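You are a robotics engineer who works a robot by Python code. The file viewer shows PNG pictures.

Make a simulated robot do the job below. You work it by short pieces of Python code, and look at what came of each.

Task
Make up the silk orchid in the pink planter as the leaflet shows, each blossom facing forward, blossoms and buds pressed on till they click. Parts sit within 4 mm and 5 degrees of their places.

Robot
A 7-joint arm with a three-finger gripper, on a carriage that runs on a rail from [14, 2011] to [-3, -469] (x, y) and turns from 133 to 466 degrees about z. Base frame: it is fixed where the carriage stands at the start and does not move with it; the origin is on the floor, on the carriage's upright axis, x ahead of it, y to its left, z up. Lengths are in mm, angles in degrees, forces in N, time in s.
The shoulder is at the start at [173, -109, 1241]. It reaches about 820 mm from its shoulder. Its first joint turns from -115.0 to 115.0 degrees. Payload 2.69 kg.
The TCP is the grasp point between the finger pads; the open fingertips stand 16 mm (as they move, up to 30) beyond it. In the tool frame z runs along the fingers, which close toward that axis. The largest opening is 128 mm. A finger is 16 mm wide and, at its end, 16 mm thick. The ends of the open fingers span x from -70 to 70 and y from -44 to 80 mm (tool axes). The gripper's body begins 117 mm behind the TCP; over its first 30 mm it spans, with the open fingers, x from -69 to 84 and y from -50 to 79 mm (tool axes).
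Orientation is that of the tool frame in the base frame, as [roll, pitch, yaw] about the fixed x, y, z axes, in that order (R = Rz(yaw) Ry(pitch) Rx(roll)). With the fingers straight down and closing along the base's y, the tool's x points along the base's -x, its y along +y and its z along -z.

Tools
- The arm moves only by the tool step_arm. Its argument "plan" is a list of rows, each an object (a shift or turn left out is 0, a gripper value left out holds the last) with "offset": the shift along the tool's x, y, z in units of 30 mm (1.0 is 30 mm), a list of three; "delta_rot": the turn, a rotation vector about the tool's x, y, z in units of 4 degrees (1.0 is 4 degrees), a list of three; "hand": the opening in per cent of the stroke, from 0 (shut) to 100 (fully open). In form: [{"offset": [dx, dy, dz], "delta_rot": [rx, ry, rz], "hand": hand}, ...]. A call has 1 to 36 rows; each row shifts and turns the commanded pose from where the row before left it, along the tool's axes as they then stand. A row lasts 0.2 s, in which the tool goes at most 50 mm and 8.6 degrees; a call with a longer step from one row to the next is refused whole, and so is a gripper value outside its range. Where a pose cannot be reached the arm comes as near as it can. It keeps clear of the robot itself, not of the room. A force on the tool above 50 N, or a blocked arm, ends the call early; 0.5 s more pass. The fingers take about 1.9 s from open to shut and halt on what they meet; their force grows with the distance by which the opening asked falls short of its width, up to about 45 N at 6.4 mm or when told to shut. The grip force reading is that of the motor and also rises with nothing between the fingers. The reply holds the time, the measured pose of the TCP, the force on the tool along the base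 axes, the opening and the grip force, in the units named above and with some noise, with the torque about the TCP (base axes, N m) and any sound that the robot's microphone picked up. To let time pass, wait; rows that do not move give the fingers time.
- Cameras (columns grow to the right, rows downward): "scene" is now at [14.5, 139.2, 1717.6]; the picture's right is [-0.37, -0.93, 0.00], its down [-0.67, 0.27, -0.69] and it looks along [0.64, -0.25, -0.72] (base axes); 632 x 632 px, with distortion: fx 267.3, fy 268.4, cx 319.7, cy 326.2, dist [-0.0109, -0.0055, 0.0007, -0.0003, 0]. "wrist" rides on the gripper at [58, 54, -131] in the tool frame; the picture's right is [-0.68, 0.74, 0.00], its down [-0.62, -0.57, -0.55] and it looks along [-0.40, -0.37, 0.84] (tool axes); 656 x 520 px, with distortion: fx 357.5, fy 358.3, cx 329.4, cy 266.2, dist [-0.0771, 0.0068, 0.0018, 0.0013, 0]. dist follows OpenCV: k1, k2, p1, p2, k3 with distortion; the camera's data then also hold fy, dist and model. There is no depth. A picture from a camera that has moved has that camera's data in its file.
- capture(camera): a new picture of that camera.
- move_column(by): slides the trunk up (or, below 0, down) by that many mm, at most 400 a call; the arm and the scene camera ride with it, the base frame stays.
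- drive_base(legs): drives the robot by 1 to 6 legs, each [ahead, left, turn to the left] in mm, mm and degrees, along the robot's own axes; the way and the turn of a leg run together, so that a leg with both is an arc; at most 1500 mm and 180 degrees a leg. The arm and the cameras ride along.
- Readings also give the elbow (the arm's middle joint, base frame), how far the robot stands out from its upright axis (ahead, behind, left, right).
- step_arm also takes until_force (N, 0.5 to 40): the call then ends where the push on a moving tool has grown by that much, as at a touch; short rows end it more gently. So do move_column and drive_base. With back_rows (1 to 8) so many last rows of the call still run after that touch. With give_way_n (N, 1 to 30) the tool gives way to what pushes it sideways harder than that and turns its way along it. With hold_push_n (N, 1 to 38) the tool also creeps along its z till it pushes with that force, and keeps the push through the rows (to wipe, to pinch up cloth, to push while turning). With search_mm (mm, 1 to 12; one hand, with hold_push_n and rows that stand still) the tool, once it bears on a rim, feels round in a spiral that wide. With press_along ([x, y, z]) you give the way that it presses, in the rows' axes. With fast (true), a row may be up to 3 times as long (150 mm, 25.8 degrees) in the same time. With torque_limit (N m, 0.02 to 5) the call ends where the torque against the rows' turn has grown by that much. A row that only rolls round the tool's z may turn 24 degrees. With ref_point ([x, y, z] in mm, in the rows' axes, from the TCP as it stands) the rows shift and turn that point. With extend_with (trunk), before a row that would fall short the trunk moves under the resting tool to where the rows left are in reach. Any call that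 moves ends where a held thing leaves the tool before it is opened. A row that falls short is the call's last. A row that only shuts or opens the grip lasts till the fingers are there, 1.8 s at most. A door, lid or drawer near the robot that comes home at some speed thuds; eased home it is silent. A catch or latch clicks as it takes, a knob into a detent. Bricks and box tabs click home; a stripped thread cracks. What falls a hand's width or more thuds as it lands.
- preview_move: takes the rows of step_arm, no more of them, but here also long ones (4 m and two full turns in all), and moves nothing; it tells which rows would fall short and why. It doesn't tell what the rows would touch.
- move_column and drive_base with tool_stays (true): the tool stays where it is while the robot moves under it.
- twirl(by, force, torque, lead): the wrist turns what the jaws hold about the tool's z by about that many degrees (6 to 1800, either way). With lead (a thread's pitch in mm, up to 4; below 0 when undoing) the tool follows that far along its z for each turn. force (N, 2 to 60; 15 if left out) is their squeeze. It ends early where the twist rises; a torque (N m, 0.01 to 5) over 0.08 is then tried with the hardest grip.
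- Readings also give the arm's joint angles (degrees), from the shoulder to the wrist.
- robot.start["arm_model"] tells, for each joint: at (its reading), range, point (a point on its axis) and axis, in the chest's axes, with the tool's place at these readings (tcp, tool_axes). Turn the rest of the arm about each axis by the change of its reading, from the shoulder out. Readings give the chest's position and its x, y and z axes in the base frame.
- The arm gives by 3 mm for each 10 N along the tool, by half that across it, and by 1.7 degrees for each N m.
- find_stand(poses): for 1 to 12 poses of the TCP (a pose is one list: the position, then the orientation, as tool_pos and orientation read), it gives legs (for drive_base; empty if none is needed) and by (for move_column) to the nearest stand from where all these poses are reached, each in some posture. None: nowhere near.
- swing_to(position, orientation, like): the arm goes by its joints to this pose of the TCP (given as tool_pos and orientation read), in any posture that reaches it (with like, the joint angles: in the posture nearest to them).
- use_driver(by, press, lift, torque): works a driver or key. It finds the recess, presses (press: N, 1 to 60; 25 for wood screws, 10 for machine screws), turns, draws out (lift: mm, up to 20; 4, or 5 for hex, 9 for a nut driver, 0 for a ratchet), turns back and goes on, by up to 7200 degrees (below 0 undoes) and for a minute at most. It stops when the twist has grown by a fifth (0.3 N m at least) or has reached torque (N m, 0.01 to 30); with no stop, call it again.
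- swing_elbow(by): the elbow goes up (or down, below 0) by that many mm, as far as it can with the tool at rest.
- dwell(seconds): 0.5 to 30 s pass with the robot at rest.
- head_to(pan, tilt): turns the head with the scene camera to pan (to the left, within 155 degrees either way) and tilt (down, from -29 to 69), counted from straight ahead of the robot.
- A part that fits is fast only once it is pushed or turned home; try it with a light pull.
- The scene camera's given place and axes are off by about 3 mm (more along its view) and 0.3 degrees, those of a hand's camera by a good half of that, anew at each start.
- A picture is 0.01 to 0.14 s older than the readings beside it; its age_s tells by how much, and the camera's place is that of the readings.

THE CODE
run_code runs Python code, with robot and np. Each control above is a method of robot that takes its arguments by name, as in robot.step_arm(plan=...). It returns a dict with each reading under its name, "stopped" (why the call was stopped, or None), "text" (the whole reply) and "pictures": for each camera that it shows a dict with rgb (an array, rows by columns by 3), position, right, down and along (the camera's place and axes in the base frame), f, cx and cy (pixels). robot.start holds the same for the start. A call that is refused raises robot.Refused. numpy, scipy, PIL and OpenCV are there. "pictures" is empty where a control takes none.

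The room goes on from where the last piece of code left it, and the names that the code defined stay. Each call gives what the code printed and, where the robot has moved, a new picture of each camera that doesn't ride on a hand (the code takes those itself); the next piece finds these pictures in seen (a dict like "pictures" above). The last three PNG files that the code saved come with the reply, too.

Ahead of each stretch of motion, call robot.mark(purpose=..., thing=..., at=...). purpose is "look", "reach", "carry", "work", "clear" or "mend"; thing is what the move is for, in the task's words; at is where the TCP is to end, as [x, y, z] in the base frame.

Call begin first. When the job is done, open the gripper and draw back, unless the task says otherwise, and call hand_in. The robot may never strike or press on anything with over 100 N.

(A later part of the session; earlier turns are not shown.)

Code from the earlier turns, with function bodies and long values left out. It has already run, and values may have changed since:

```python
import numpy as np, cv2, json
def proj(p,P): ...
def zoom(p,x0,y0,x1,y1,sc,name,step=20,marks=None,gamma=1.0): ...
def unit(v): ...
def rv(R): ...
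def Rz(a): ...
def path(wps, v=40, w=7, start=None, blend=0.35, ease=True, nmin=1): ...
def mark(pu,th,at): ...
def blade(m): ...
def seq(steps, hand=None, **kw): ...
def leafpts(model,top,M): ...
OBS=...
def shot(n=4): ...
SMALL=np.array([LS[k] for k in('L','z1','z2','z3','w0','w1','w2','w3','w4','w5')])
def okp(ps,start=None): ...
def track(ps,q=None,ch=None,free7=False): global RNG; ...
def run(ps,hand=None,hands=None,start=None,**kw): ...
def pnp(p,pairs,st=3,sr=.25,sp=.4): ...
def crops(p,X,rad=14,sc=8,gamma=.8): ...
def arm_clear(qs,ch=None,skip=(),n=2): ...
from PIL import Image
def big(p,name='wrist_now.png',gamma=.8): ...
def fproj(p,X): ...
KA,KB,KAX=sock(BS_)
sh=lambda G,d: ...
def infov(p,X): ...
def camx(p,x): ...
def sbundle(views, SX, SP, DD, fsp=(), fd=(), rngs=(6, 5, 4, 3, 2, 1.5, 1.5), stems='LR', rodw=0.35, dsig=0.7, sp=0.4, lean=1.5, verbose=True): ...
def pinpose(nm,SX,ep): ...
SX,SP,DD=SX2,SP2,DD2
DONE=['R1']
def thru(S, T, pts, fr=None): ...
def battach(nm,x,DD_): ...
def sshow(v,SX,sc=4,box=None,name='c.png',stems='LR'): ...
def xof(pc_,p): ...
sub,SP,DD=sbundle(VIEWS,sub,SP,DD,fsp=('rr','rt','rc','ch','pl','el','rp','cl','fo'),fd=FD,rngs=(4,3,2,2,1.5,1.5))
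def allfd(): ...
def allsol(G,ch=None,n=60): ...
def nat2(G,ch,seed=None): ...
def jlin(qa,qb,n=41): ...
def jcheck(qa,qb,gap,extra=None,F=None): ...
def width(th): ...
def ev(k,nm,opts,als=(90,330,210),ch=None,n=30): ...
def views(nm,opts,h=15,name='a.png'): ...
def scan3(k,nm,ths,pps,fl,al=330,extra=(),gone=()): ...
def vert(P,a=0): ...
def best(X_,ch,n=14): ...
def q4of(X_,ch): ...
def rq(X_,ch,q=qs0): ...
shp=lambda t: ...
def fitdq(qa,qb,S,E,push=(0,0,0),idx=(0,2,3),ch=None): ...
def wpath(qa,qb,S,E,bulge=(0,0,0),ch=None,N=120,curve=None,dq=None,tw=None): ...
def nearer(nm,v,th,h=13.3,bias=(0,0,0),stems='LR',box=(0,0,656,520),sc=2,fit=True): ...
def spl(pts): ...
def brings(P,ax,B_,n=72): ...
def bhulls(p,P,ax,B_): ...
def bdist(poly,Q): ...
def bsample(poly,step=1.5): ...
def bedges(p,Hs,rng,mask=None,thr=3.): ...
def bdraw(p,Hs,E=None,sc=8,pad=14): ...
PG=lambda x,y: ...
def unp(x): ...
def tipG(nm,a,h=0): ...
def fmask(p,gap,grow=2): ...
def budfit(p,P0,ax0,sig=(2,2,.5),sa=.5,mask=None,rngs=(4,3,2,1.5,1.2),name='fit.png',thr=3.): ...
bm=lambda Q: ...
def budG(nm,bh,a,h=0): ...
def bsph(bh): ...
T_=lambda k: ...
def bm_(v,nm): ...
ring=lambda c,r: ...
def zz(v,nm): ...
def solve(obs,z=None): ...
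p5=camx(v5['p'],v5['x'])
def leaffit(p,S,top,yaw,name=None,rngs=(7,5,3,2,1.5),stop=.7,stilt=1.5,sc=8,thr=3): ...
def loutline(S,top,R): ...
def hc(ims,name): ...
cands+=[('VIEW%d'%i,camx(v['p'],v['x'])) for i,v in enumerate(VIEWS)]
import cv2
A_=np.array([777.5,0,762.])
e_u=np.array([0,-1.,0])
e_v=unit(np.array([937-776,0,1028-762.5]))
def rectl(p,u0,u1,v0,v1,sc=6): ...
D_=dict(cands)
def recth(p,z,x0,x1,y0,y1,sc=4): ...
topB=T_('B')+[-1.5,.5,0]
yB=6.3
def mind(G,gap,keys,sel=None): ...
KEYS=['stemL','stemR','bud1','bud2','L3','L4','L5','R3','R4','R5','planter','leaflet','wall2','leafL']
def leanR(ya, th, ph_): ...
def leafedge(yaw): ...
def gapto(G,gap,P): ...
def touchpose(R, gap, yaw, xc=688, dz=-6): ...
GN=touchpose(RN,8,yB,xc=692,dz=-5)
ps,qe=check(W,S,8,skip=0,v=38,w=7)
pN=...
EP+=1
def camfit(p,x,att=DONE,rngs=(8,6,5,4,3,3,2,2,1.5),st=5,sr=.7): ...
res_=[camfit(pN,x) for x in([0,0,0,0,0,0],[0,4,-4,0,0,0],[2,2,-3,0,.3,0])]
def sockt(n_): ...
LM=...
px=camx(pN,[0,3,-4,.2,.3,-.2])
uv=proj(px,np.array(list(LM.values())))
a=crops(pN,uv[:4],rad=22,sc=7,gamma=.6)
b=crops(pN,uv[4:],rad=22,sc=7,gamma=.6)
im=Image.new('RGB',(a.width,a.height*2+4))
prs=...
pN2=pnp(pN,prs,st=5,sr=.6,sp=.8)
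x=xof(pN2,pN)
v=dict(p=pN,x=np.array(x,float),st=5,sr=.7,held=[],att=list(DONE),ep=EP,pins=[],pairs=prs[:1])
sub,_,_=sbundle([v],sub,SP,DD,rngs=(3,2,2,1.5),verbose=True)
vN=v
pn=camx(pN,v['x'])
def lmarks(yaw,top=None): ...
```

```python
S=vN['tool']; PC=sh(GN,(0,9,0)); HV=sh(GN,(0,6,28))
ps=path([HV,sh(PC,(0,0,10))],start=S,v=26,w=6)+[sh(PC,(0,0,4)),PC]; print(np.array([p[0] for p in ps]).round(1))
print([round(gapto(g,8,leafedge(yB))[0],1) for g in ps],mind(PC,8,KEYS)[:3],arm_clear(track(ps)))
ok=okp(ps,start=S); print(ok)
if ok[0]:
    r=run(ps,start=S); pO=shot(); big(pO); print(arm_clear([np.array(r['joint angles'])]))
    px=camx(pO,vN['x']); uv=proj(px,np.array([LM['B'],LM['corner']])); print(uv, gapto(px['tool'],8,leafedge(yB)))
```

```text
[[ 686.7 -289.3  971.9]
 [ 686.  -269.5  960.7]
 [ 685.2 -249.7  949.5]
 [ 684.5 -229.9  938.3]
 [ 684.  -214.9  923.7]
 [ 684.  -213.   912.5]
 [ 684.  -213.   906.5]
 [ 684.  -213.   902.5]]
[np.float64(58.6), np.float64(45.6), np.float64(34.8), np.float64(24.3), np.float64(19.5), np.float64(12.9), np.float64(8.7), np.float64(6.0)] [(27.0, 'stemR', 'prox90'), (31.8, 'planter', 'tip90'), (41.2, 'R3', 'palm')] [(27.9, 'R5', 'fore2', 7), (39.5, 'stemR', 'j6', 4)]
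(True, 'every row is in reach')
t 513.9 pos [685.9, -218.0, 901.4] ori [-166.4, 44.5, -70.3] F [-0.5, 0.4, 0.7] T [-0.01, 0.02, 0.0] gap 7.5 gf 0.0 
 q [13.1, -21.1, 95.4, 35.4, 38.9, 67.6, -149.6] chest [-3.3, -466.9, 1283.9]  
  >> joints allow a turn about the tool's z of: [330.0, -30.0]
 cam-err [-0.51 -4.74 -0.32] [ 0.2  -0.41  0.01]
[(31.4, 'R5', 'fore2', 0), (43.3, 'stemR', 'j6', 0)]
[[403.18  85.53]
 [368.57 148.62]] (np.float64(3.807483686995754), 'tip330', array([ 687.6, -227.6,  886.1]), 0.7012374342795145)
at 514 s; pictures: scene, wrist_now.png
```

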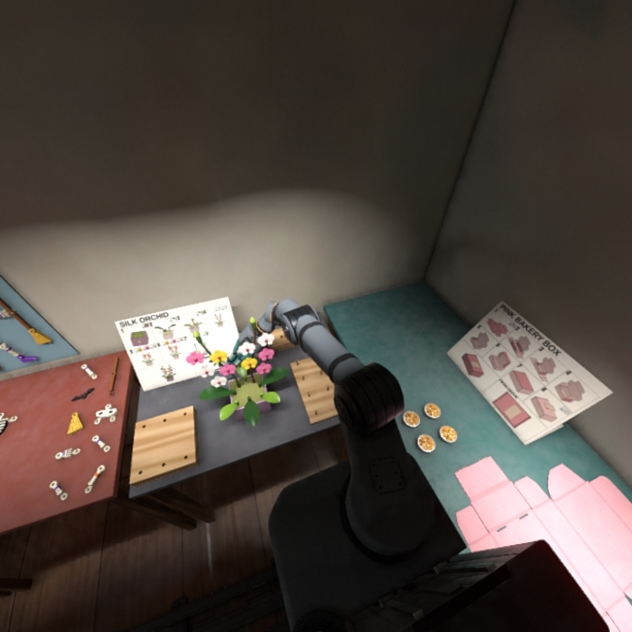

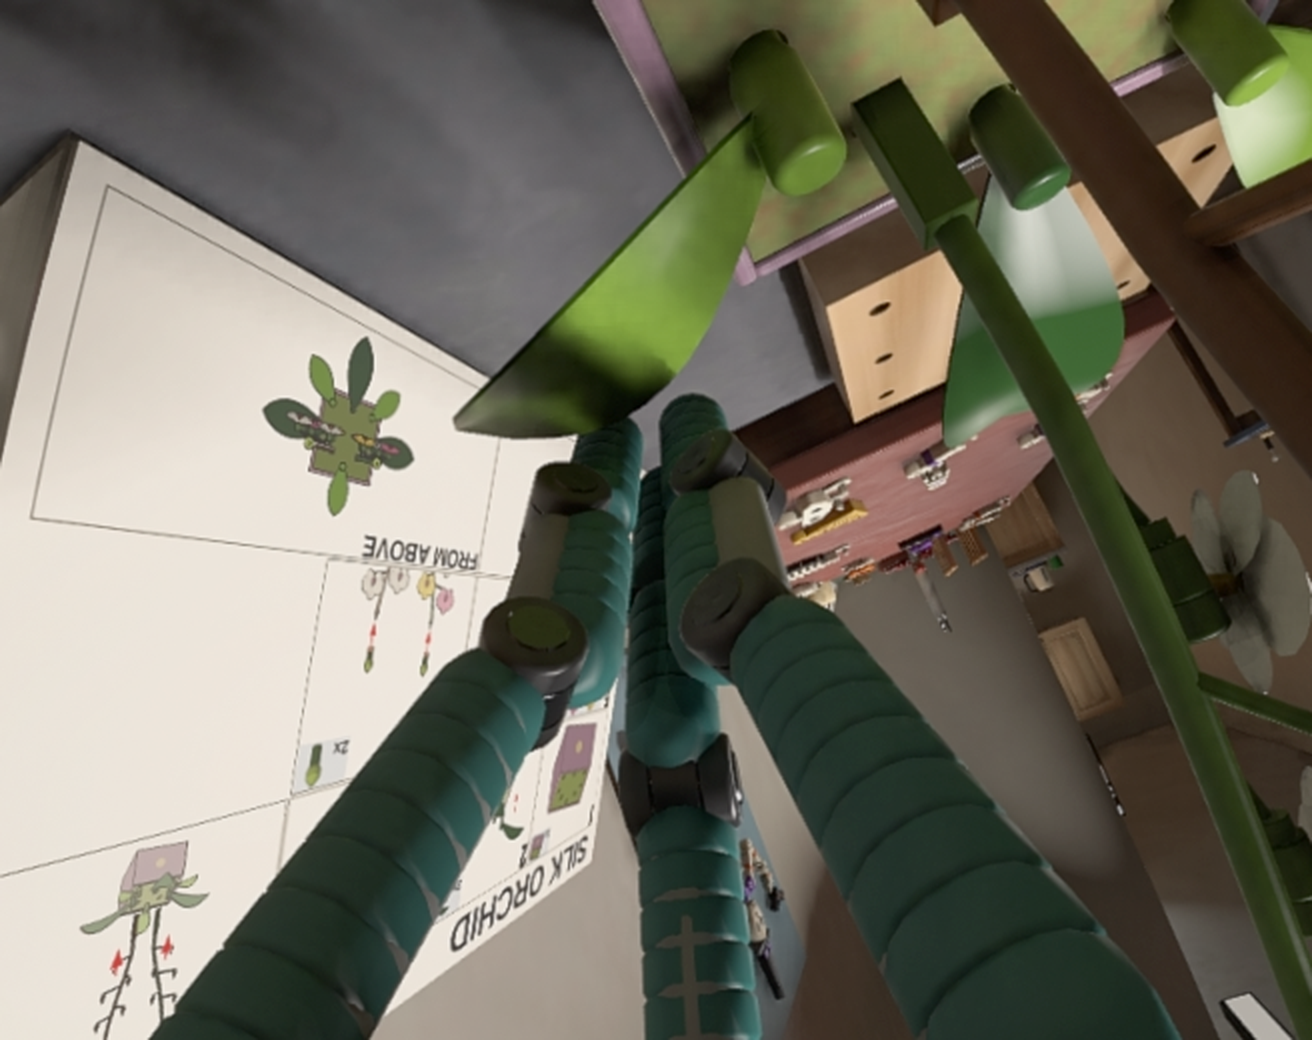

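```python
uvO={'B':(406,83),'L':(521,93),'FL':(628,41),'tip':(227.5,211),'leaflet':(38.5,69.5),'corner':(372,142)}
a=crops(pO,list(uvO.values())[:3],rad=22,sc=8,gamma=.6); b=crops(pO,list(uvO.values())[3:],rad=22,sc=8,gamma=.6); im=Image.new('RGB',(a.width,a.height*2+4)); im.paste(a,(0,0)); im.paste(b,(0,a.height+4)); im.save('b.png')
print(proj(px,np.array([T_('B'),T_('L'),T_('FL'),LM['leaflet'],LM['corner']])).round(1))
```

```text
[[406, 83], [521, 93], [628, 41]]
[[227.5, 211.0], [38.5, 69.5], [372.0, 142.0]]
[[403.2  85.5]
 [519.8  97.1]
 [629.3  44.2]
 [ 26.   65.6]
 [368.6 148.6]]
at 514 s; pictures: b.png
```

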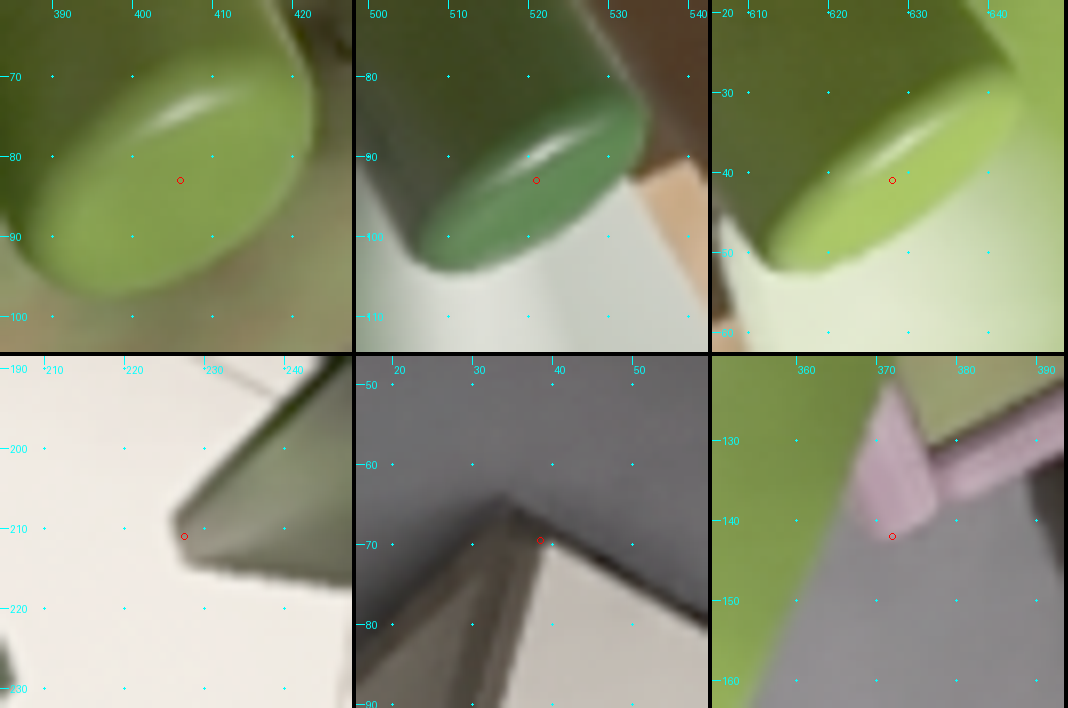

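```python
Lc,_=solve([(pn,(151.5,66.3))],764.); print(Lc)
Pc,e=solve([(pn,(363,112.7)),(p5,(0,0))][:1],850.); print(Pc)
def sockt2(n_): P,R=battach(n_,SX[EP-1,n_[0]],DD); return P+R@KB
prs=[(T_('B'),(405.5,83.5)),(T_('L'),(521.2,94.2)),(T_('FL'),(628.5,40.5)),(Lc,(39,69.3)),(Pc,(371,142.7))]
po=pnp(px,prs,st=4,sr=.5,sp=.8); print(po['tool'][0]-PC[0],rv(po['tool'][1]@PC[1].T),gapto(po['tool'],8,leafedge(yB)))
def tipyaw(p,uv,z):
    X,_=solve([(p,uv)],z); d=X-T_('B'); return np.degrees(np.arctan2(d[1],d[0])),np.hypot(*d[:2])
Xt,e=solve([(po,(228,214.5)),(pn,(277.2,147.3)),(p5,(263,139.2))]); d=Xt-T_('B'); print(Xt,e,np.degrees(np.arctan2(d[1],d[0])),tipyaw(po,(228,214.5),Xt[2]))
for dy in range(0,-16,-2):
    g=sh(po['tool'],(0,dy,0)); ys=np.arange(8,-8,-.25); print(dy,[y for y in ys if gapto(g,8,leafedge(y))[0]>0][:1],end=' ')
zoom(po,215,40,430,235,5,'b.png',step=20,marks=np.r_[fproj(po,lmarks(yB)),fproj(po,lmarks(-.7))[18:]])
```

```text
[ 775.27 -261.21  764.  ]
[ 648.8  -185.23  850.  ]
pnp [ 1.22 -1.35  0.5   0.25  0.23 -0.12] res px [ 0.2 -0.4 -0.5  0.   0.7  0.6  0.1  0.4 -1.1 -0.5] sd [0.64 0.7  0.63]
[-0.46 -0.99 -1.74] [ 0.6  -0.01 -0.25] (np.float64(3.965884082784198), 'tip330', array([ 688.4, -227.8,  886. ]), 0.6592662528810078)
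[ 708.11 -242.61  878.57] [-0.6  0.2  0.8 -0.1  0.6 -0.2] 7.360802372249759 (np.float64(7.467273686640966), np.float64(78.57375923482839))
0 [np.float64(8.0)] -2 [np.float64(8.0)] -4 [np.float64(8.0)] -6 [np.float64(6.25)] -8 [np.float64(4.0)] -10 [np.float64(1.75)] -12 [np.float64(-0.5)] -14 [np.float64(-2.75)]
at 514 s; pictures: b.png
```

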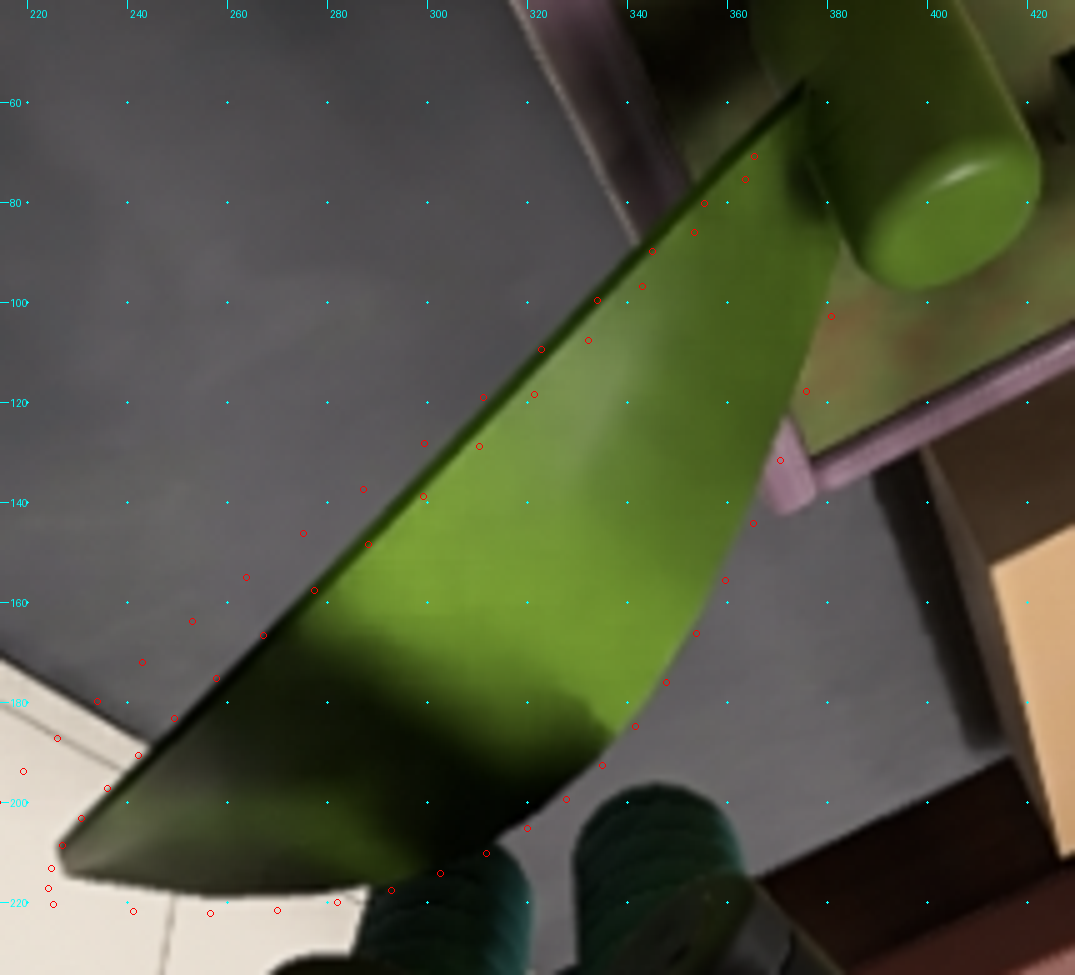

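```python
mark('mend','back leaf',po['tool'][0]+[0,-12,0])
r=seq([(0,-3,0)]*4,until_force=3)
pP=shot(); big(pP); x0=xof(po,pO); px2=camx(pP,x0); uv=proj(px2,np.array([a for a,b in prs])); print(px2['tool'][0]-po['tool'][0])
# follow the landmarks from the last picture by template matching
def follow(pa,ua,pb,ub,rad=9,sr=9):
    A=pa['rgb'].astype(np.float32); B=pb['rgb'].astype(np.float32); k=4
    cut=lambda I,u,r:cv2.resize(cv2.getRectSubPix(I[...,1],(2*r+1,2*r+1),(float(u[0]),float(u[1]))),None,fx=k,fy=k,interpolation=cv2.INTER_CUBIC)
    m=cv2.matchTemplate(cut(B,ub,rad+sr),cut(A,ua,rad),cv2.TM_CCOEFF_NORMED); _,mx,_,lo=cv2.minMaxLoc(m); return np.array(ub)+np.array(lo)/k-sr,mx
prsP=[]
for (X,u),u2,rad in zip(prs,uv,(18,16,16,8,7)):
    w,mx=follow(pO,u,pP,u2,rad); prsP.append((X,w)); print(w.round(1),round(mx,2),end='; ')
pp=pnp(px2,prsP,st=3,sr=.3,sp=.8); print(pp['tool'][0]-po['tool'][0])
tp=lambda y:T_('B')+Rz(y-7.4)@(Xt-T_('B'))
zoom(pp,215,40,430,235,5,'b.png',step=10,marks=fproj(pp,np.array([tp(y) for y in(7.4,4.3,1.8,-.7,-3.2)])))
```

```text
t 515.1 pos [686.0, -229.5, 903.1] ori [-166.2, 44.3, -70.3] F [2.8, 0.2, 1.3] T [-0.01, -0.04, -0.03] gap 7.5 gf 0.0 
 q [14.5, -21.6, 94.8, 36.4, 38.8, 67.9, -150.6] chest [-3.4, -466.7, 1284.0]  
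  >> joints allow a turn about the tool's z of: [330.0, -30.0]
[  1.34 -11.52   1.27]
[408.8  97.2] 0.96; [513.6 106.9] 0.9; [618.5  55.1] 0.99; [60.4 78.9] 0.99; [375.5 149.2] 0.97; pnp [-1.21  1.24  0.6  -0.24  0.06 -0.06] res px [ 0.1  0.6  2.7 -1.8 -0.3  0.5  0.  -0.  -1.3 -0.4] sd [0.61 0.7  0.66]
[  0.24 -10.49   1.24]
at 515 s; pictures: scene, wrist_now.png, b.png
```

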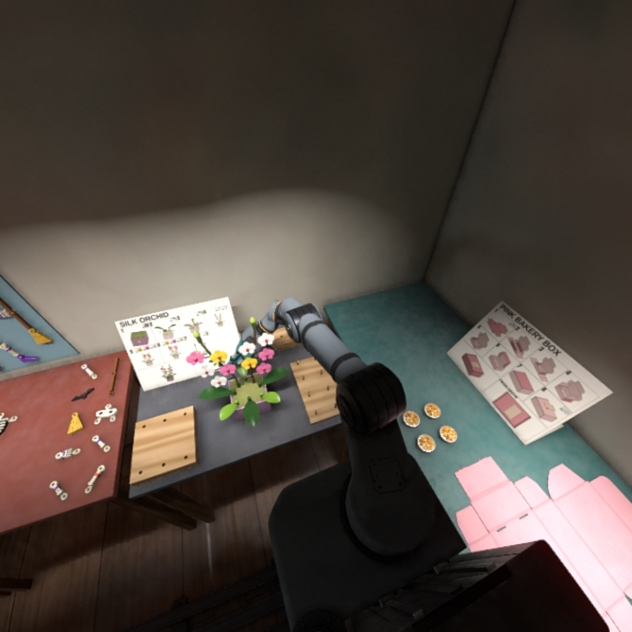

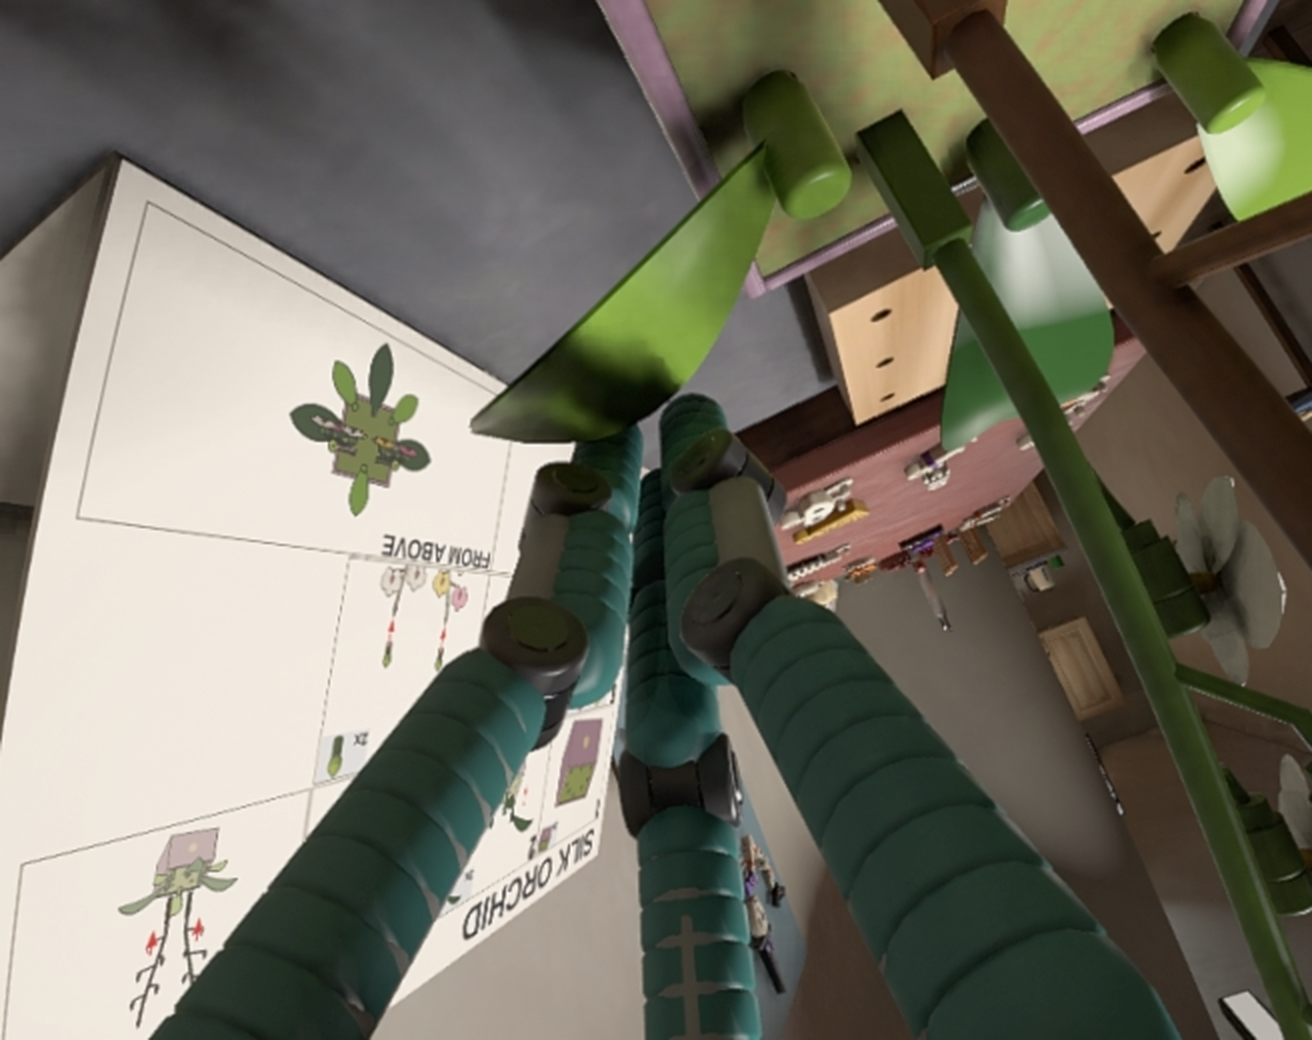

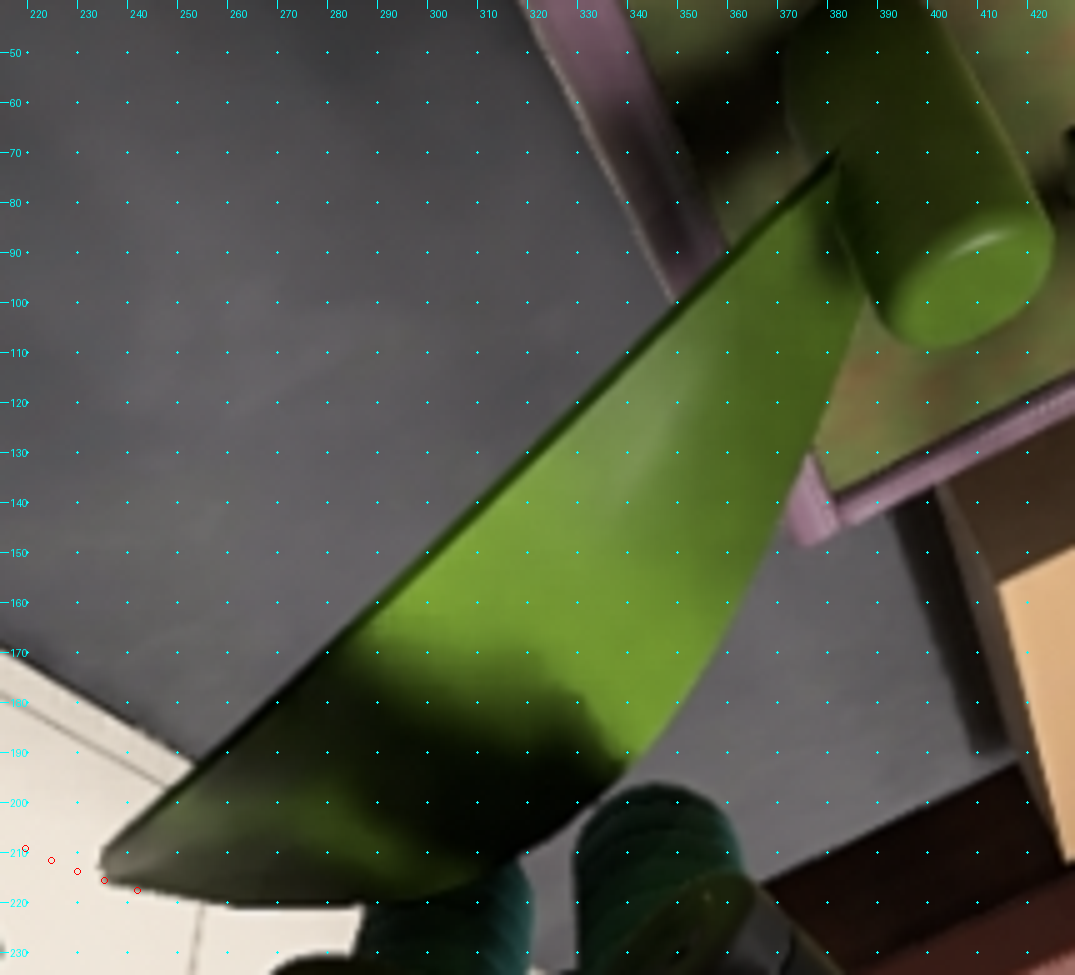

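```python
r=seq([(1.2,-1.5,0),(.8,-1.7,0),(.7,-1.7,0)],until_force=3)
pQ=shot(); px3=camx(pQ,xof(pp,pP)); use=[0,2,3,4]; uv=proj(px3,np.array([a for a,b in prsP]))
def refit_(pa,prsa,pb,pbx):
    uv=proj(pbx,np.array([a for a,b in prsa])); out=[]
    for (X,u),u2,rad in zip(prsa,uv,(18,16,8,7)):
        w,mx=follow(pa,u,pb,u2,rad); out.append((X,w)); print(w.round(1),round(mx,2),end='; ')
    return out,pnp(pbx,out,st=3,sr=.3,sp=.8)
prsQ,pq=refit_(pP,[prsP[i] for i in use],pQ,px3); print(pq['tool'][0]-pp['tool'][0])
zoom(pq,215,40,430,235,5,'b.png',step=10,marks=fproj(pq,np.array([tp(y) for y in(7.4,4.3,1.8,-.7,-3.2)])))
```

```text
t 516.1 pos [687.4, -232.5, 902.5] ori [-166.3, 44.4, -70.2] F [1.2, 0.1, 1.3] T [0.01, -0.05, 0.0] gap 6.9 gf 0.0 
 q [13.6, -20.0, 95.6, 34.8, 37.5, 69.2, -150.6] chest [-3.6, -466.8, 1283.9]  
  >> joints allow a turn about the tool's z of: [330.0, -30.0]
[414.8 103.1] 0.95; [619.2  60.5] 1.0; [69.4 82. ] 1.0; [379.7 152.1] 0.98; pnp [-1.27  0.91 -0.47 -0.03  0.   -0.11] res px [ 0.3 -0.2  0.1  0.4  0.1  0.3 -0.9 -0.5] sd [0.64 0.61 0.56]
[ 1.57 -3.6  -0.8 ]
at 516 s; pictures: scene, b.png
```

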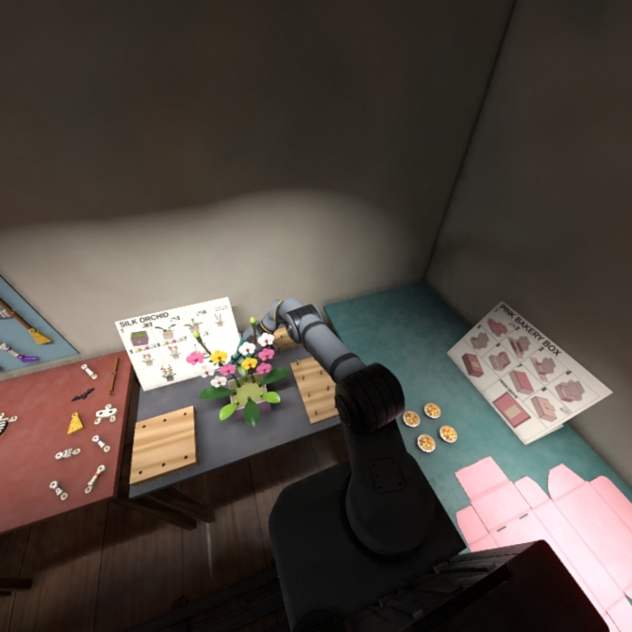

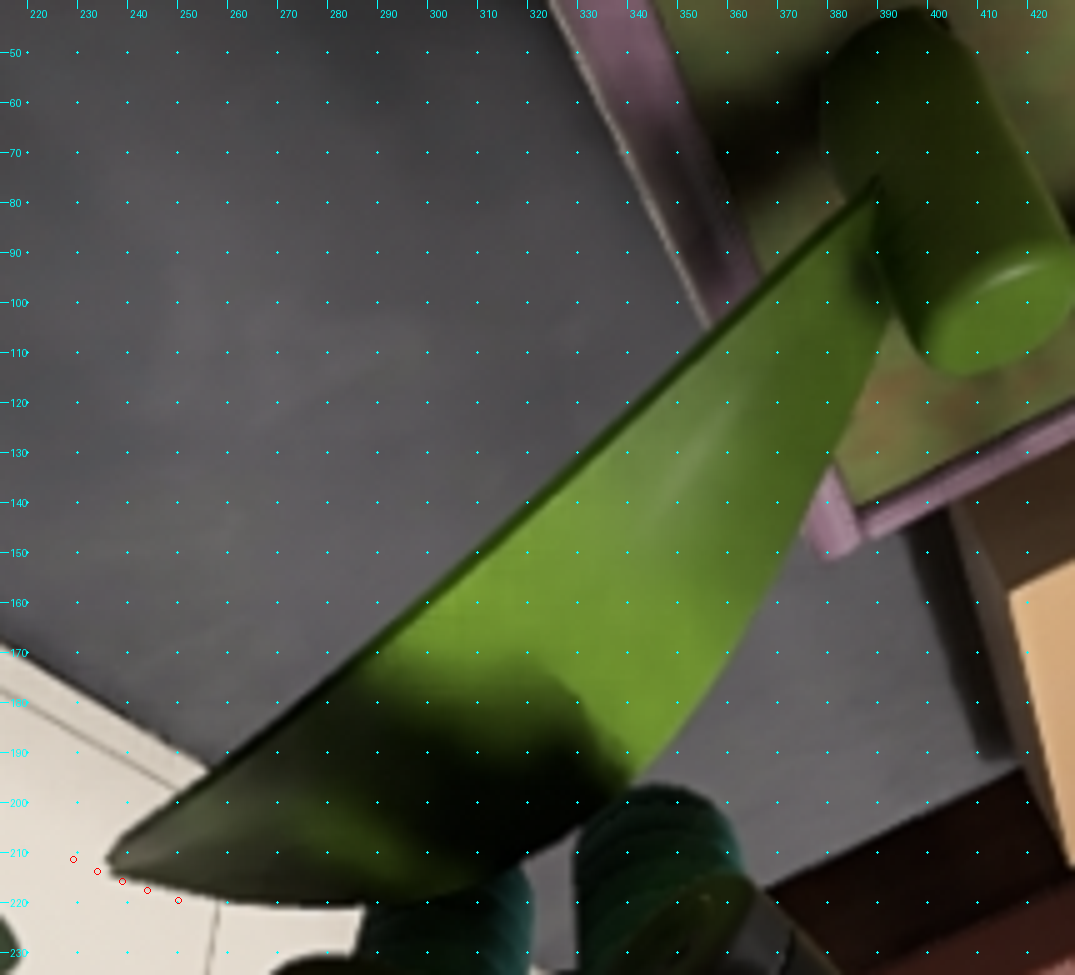

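```python
S=pq['tool']; OBS['leafB']=leafpts(SMALL,topB,Rz(0))
Nn=(vN['tool'][0],S[1])
ps=[sh(S,(1,2.5,2.5)),sh(S,(2,5,8))]+path([sh(S,(2,4,32)),Nn],start=sh(S,(2,5,8)),v=24); print(np.array([p[0] for p in ps]).round(1))
print([round(gapto(g,8,leafedge(0))[0],1) for g in [S]+ps],[mind(g,8,KEYS)[0] for g in ps],arm_clear(track(ps)))
ok=okp(ps,start=S); print(ok)
if ok[0]:
    mark('clear','back leaf',Nn[0]); r=run(ps,start=S); pR=shot(); big(pR)
```

```text
[[ 686.3 -225.6  903.7]
 [ 687.3 -223.1  909.2]
 [ 687.3 -223.5  920.3]
 [ 687.3 -232.1  937.9]
 [ 687.2 -251.3  949.2]
 [ 687.2 -270.5  960.6]
 [ 687.1 -289.6  971.9]
 [ 687.  -299.2  977.5]]
[np.float64(-0.7), np.float64(2.9), np.float64(8.6), np.float64(15.9), np.float64(25.3), np.float64(35.1), np.float64(46.4), np.float64(57.8), np.float64(65.2)] [(31.1, 'stemR', 'palm'), (31.9, 'stemR', 'palm'), (31.6, 'stemR', 'prox90'), (32.2, 'stemR', 'palm'), (35.1, 'stemR', 'palm'), (42.4, 'stemR', 'palm'), (48.6, 'stemR', 'k1_90'), (49.5, 'stemR', 'k1_90')] [(36.8, 'R5', 'fore2', 0), (46.7, 'stemR', 'j6', 2)]
(True, 'every row is in reach')
t 518.2 pos [685.5, -304.5, 978.0] ori [-166.3, 44.4, -70.3] F [0.0, 0.1, 0.6] T [-0.01, 0.04, 0.05] gap 7.0 gf 0.0 
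 q [26.5, -28.5, 80.5, 49.7, 34.5, 72.7, -153.7] chest [-3.5, -466.7, 1283.9]  
  >> joints allow a turn about the tool's z of: [330.0, -30.0]
 cam-err [-0.45 -3.98  2.76] [-0.03 -0.36  0.27]
at 518 s; pictures: scene, wrist_now.png
```

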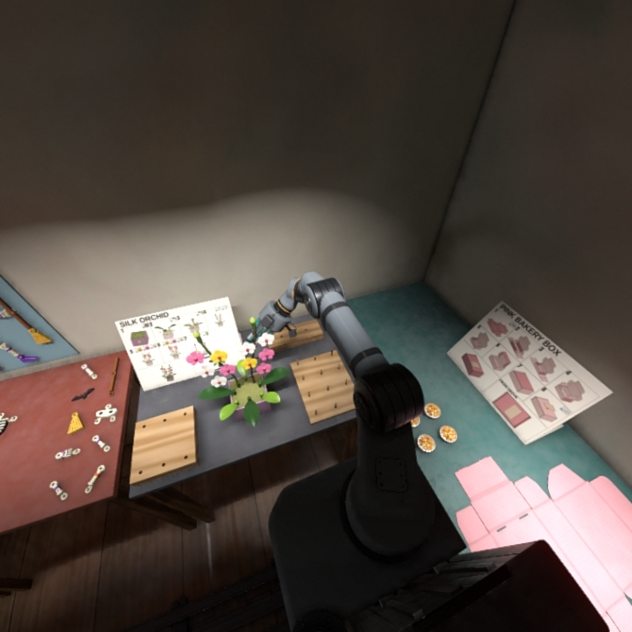

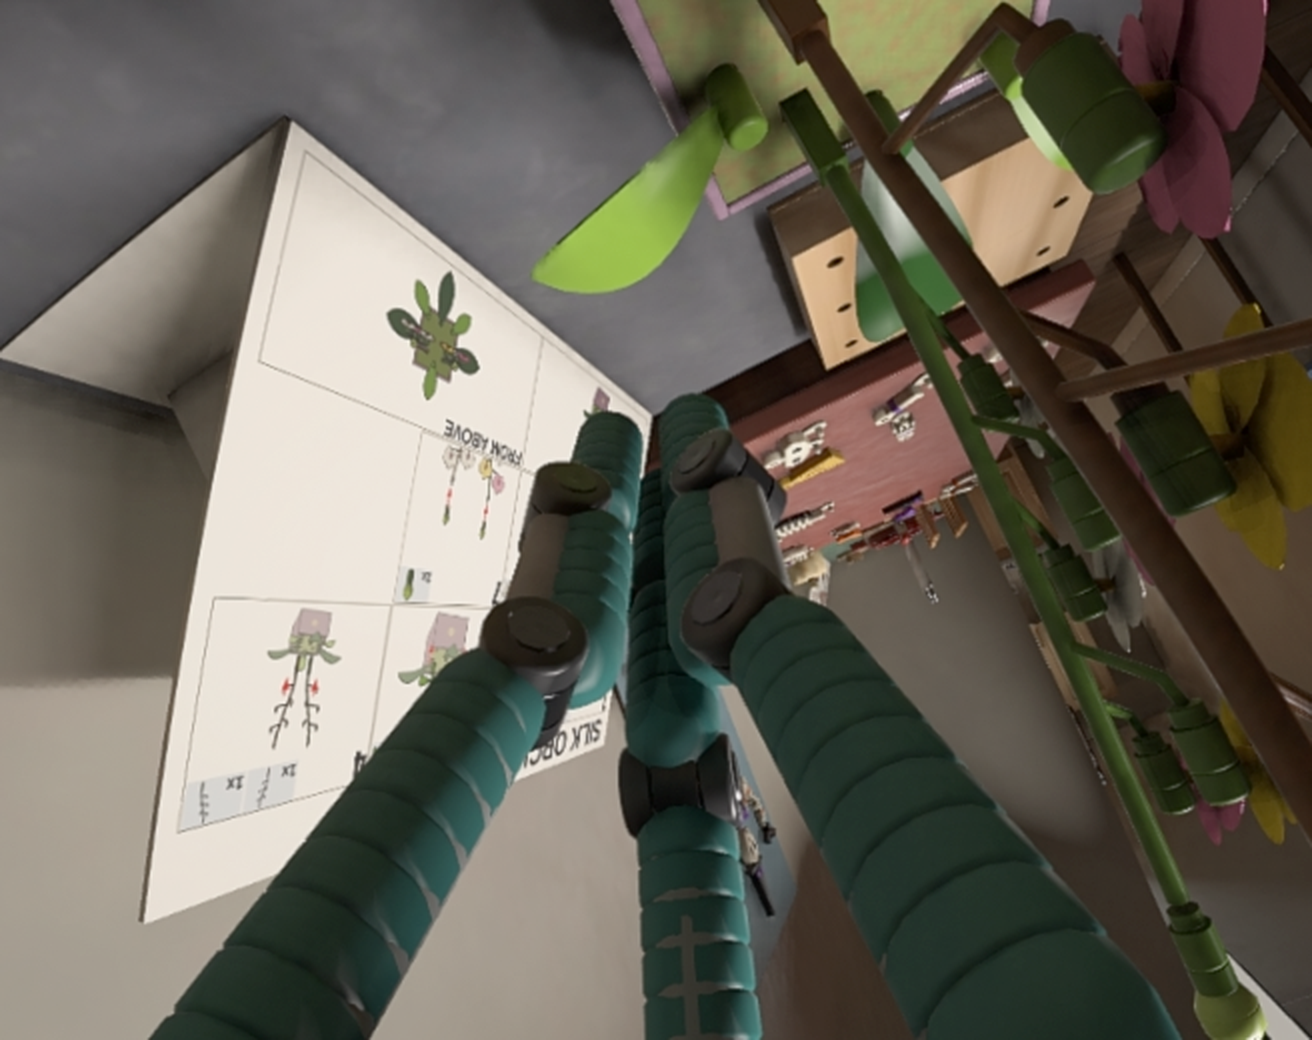

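```python
prsN=[(LM[k],u,rad) for k,u,rad in(('B',(376.6,68.8),11),('Lt',(607.3,465),12),('L4',(625,398),10),('L5',(601.5,405.3),10),('R2',(607.5,245),14))]+[(Lc,(151.5,66.3),8),(Pc,(363,112.7),5)]
pxr=camx(pR,vN['x']); out=[]
for X,u,rad in prsN:
    w,mx=follow(pN,u,pR,np.ravel(proj(pxr,X[None])),rad); out.append((X,w)); print(w.round(1),round(mx,2),end='; ')
pr_=pnp(pxr,out,st=3,sr=.4,sp=.8)
a=zoom(pn,255,20,400,165,5,None,step=10,marks=fproj(pn,np.array([tp(y) for y in(7.4,4.3,1.8,-.7,-3.2,-5.7)]+[T_('B'),T_('B')-[0,0,21]])))
b=zoom(pr_,255,20,400,165,5,None,step=10,marks=fproj(pr_,np.array([tp(y) for y in(7.4,4.3,1.8,-.7,-3.2,-5.7)]+[T_('B'),T_('B')-[0,0,21]])))
hc([a,b],'b.png')
```

```text
[374.4  66.7] 0.99; [594.5 462.5] 0.89; [612.5 398.5] 0.95; [589.6 404. ] 0.97; [600.4 252.4] 0.99; [145.6  59.5] 1.0; [359.5 110.2] 0.97; pnp [-0.22  0.41 -0.58 -0.16  0.17 -0.22] res px [ 0.3  0.1 -1.3  0.3  0.9 -0.1 -0.3 -0.1 -0.  -0.2 -0.4  0.4  0.4 -0.4] sd [0.81 0.43 0.56]
at 518 s; pictures: b.png
```

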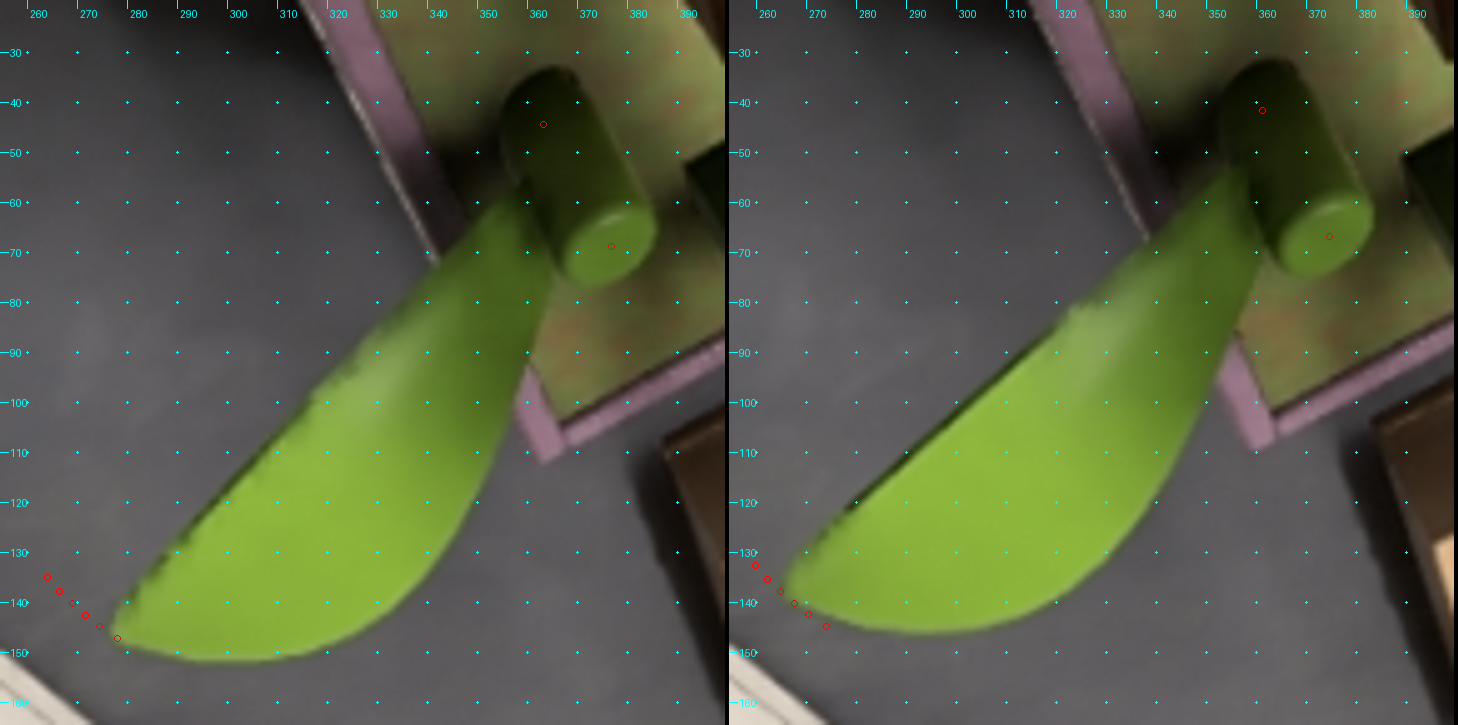

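```python
S=pr_['tool']; E2=(np.array([590,-530,1150.]),leanR(85,30,-105))
W=thru(S,E2,[(685,-360,1015),(660,-470,1085)],fr=[.05,.5])+[E2]
ps=path(W,start=S,v=36,w=6); gs=[8 if i<3 else min(128,8+14*(i-2)) for i in range(len(ps))]
KK=['stemR','bud2','R5','R3','R1','R4','leafB','leafR','planter','pegs','block']
cl=[mind(g,float(h),KK)[0] for g,h in zip(ps,gs)]; print(cl,mind(ps[-1],128.,KK)[0]); tr=track(ps); print(tr[-1].round(),tr[:,7].max(),arm_clear(tr))
ok=okp(ps,start=S); print(ok)
if ok[0] and min(c[0] for c in cl)>40:
    mark('clear','orchid',E2[0]); r=run(ps,hands=[None]*3+[100]*(len(ps)-3),start=S)
    if r['finger_gap']<120: r=seq([{'g':128}])
    pY=shot(); big(pY)
```

```text
[(50.8, 'stemR', 'k1_90'), (60.4, 'stemR', 'tip90'), (66.7, 'R3', 'k1_90'), (65.5, 'R3', 'tip90'), (73.0, 'R3', 'tip90'), (84.1, 'R3', 'tip90'), (90.0, 'R5', 'tip90'), (97.1, 'R5', 'tip210'), (106.0, 'R5', 'tip210'), (114.3, 'R5', 'tip210')] (117.4, 'R5', 'tip210')
[  50.  -37.   35.   91.   17.   68. -136.    0.] 0.0009227977780106669 [(90.0, 'R5', 'j6', 0), (97.1, 'stemR', 'j6', 0)]
(True, 'every row is in reach')
t 520.5 pos [591.8, -538.1, 1152.5] ori [-173.6, 29.3, -92.9] F [0.1, 0.3, 0.1] T [0.03, -0.03, 0.02] gap 127.4 gf 0.2 
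 q [50.0, -36.1, 34.9, 90.0, 16.5, 69.1, -137.0] chest [-3.6, -466.7, 1283.9]  
  >> joints allow a turn about the tool's z of: [320.0, -40.0]
 cam-err [ 2.38 -7.89  2.11] [-0.23 -0.58  0.39]
at 521 s; pictures: scene, wrist_now.png
```

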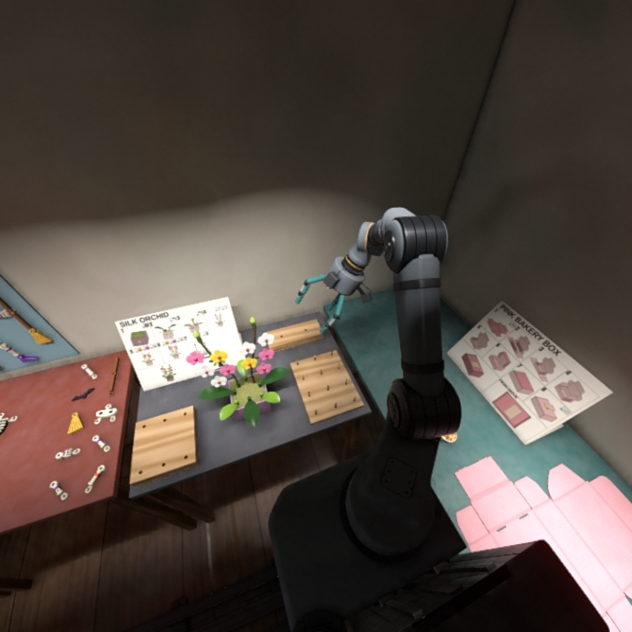

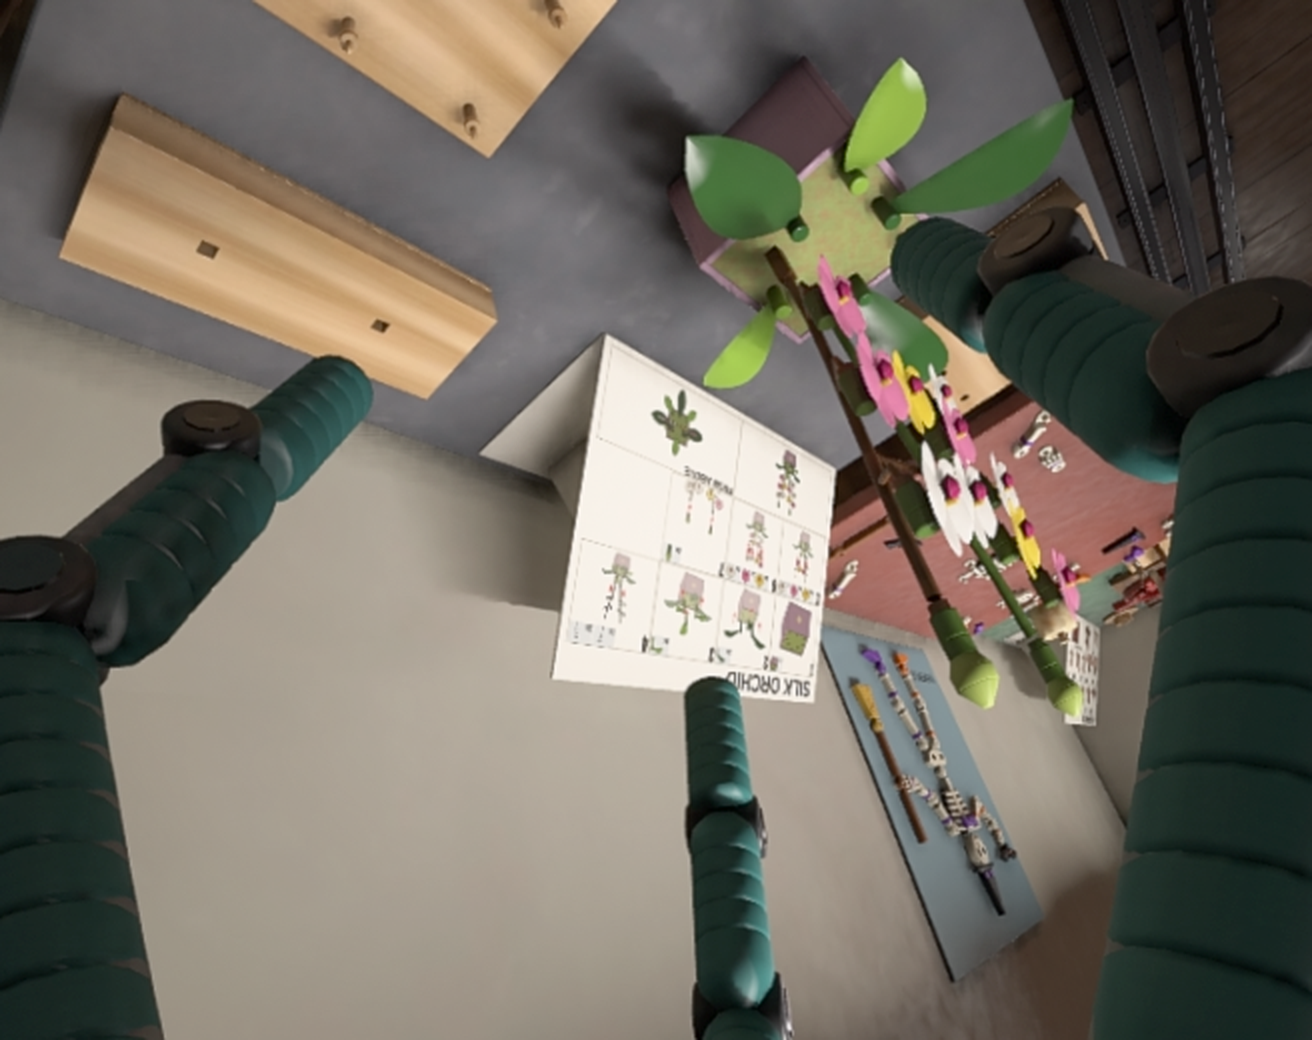

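```python
def bestview(u,v,n=3):
    C_=A_+e_u*u+e_v*v; res=[]
    for k,p_ in cands:
        uv=fproj(p_,np.array([C_+e_u*a+e_v*b for a in(-40,40) for b in(-40,40)]))
        if infov(p_,C_[None]).all() and (uv>0).all() and (uv[:,0]<656).all() and (uv[:,1]<520).all():
            im=np.array(rectl(p_,u-40,u+40,v-40,v+40,1)); white=(im.min(2)>140).mean(); d=C_-p_['position']
            if white>.6: res.append((np.linalg.norm(d)/abs(unit(d)@np.cross(e_u,e_v))**.5,k))
    return [k for _,k in sorted(res)[:n]]
A_=np.array([777.5,0,762.]); ims=[]
for u,v in((-48,48),(-98,138),(2,138)):
    k=bestview(u,v)[0]; ims.append(rectl(D_[k],u-45,u+45,v-45,v+45,6))
hc(ims,'a.png')
sc_=robot.capture(camera='scene')['pictures']['scene']; zoom(sc_,170,300,310,440,6,'b.png',step=0)
```

```text
at 521 s; pictures: a.png, b.png
```

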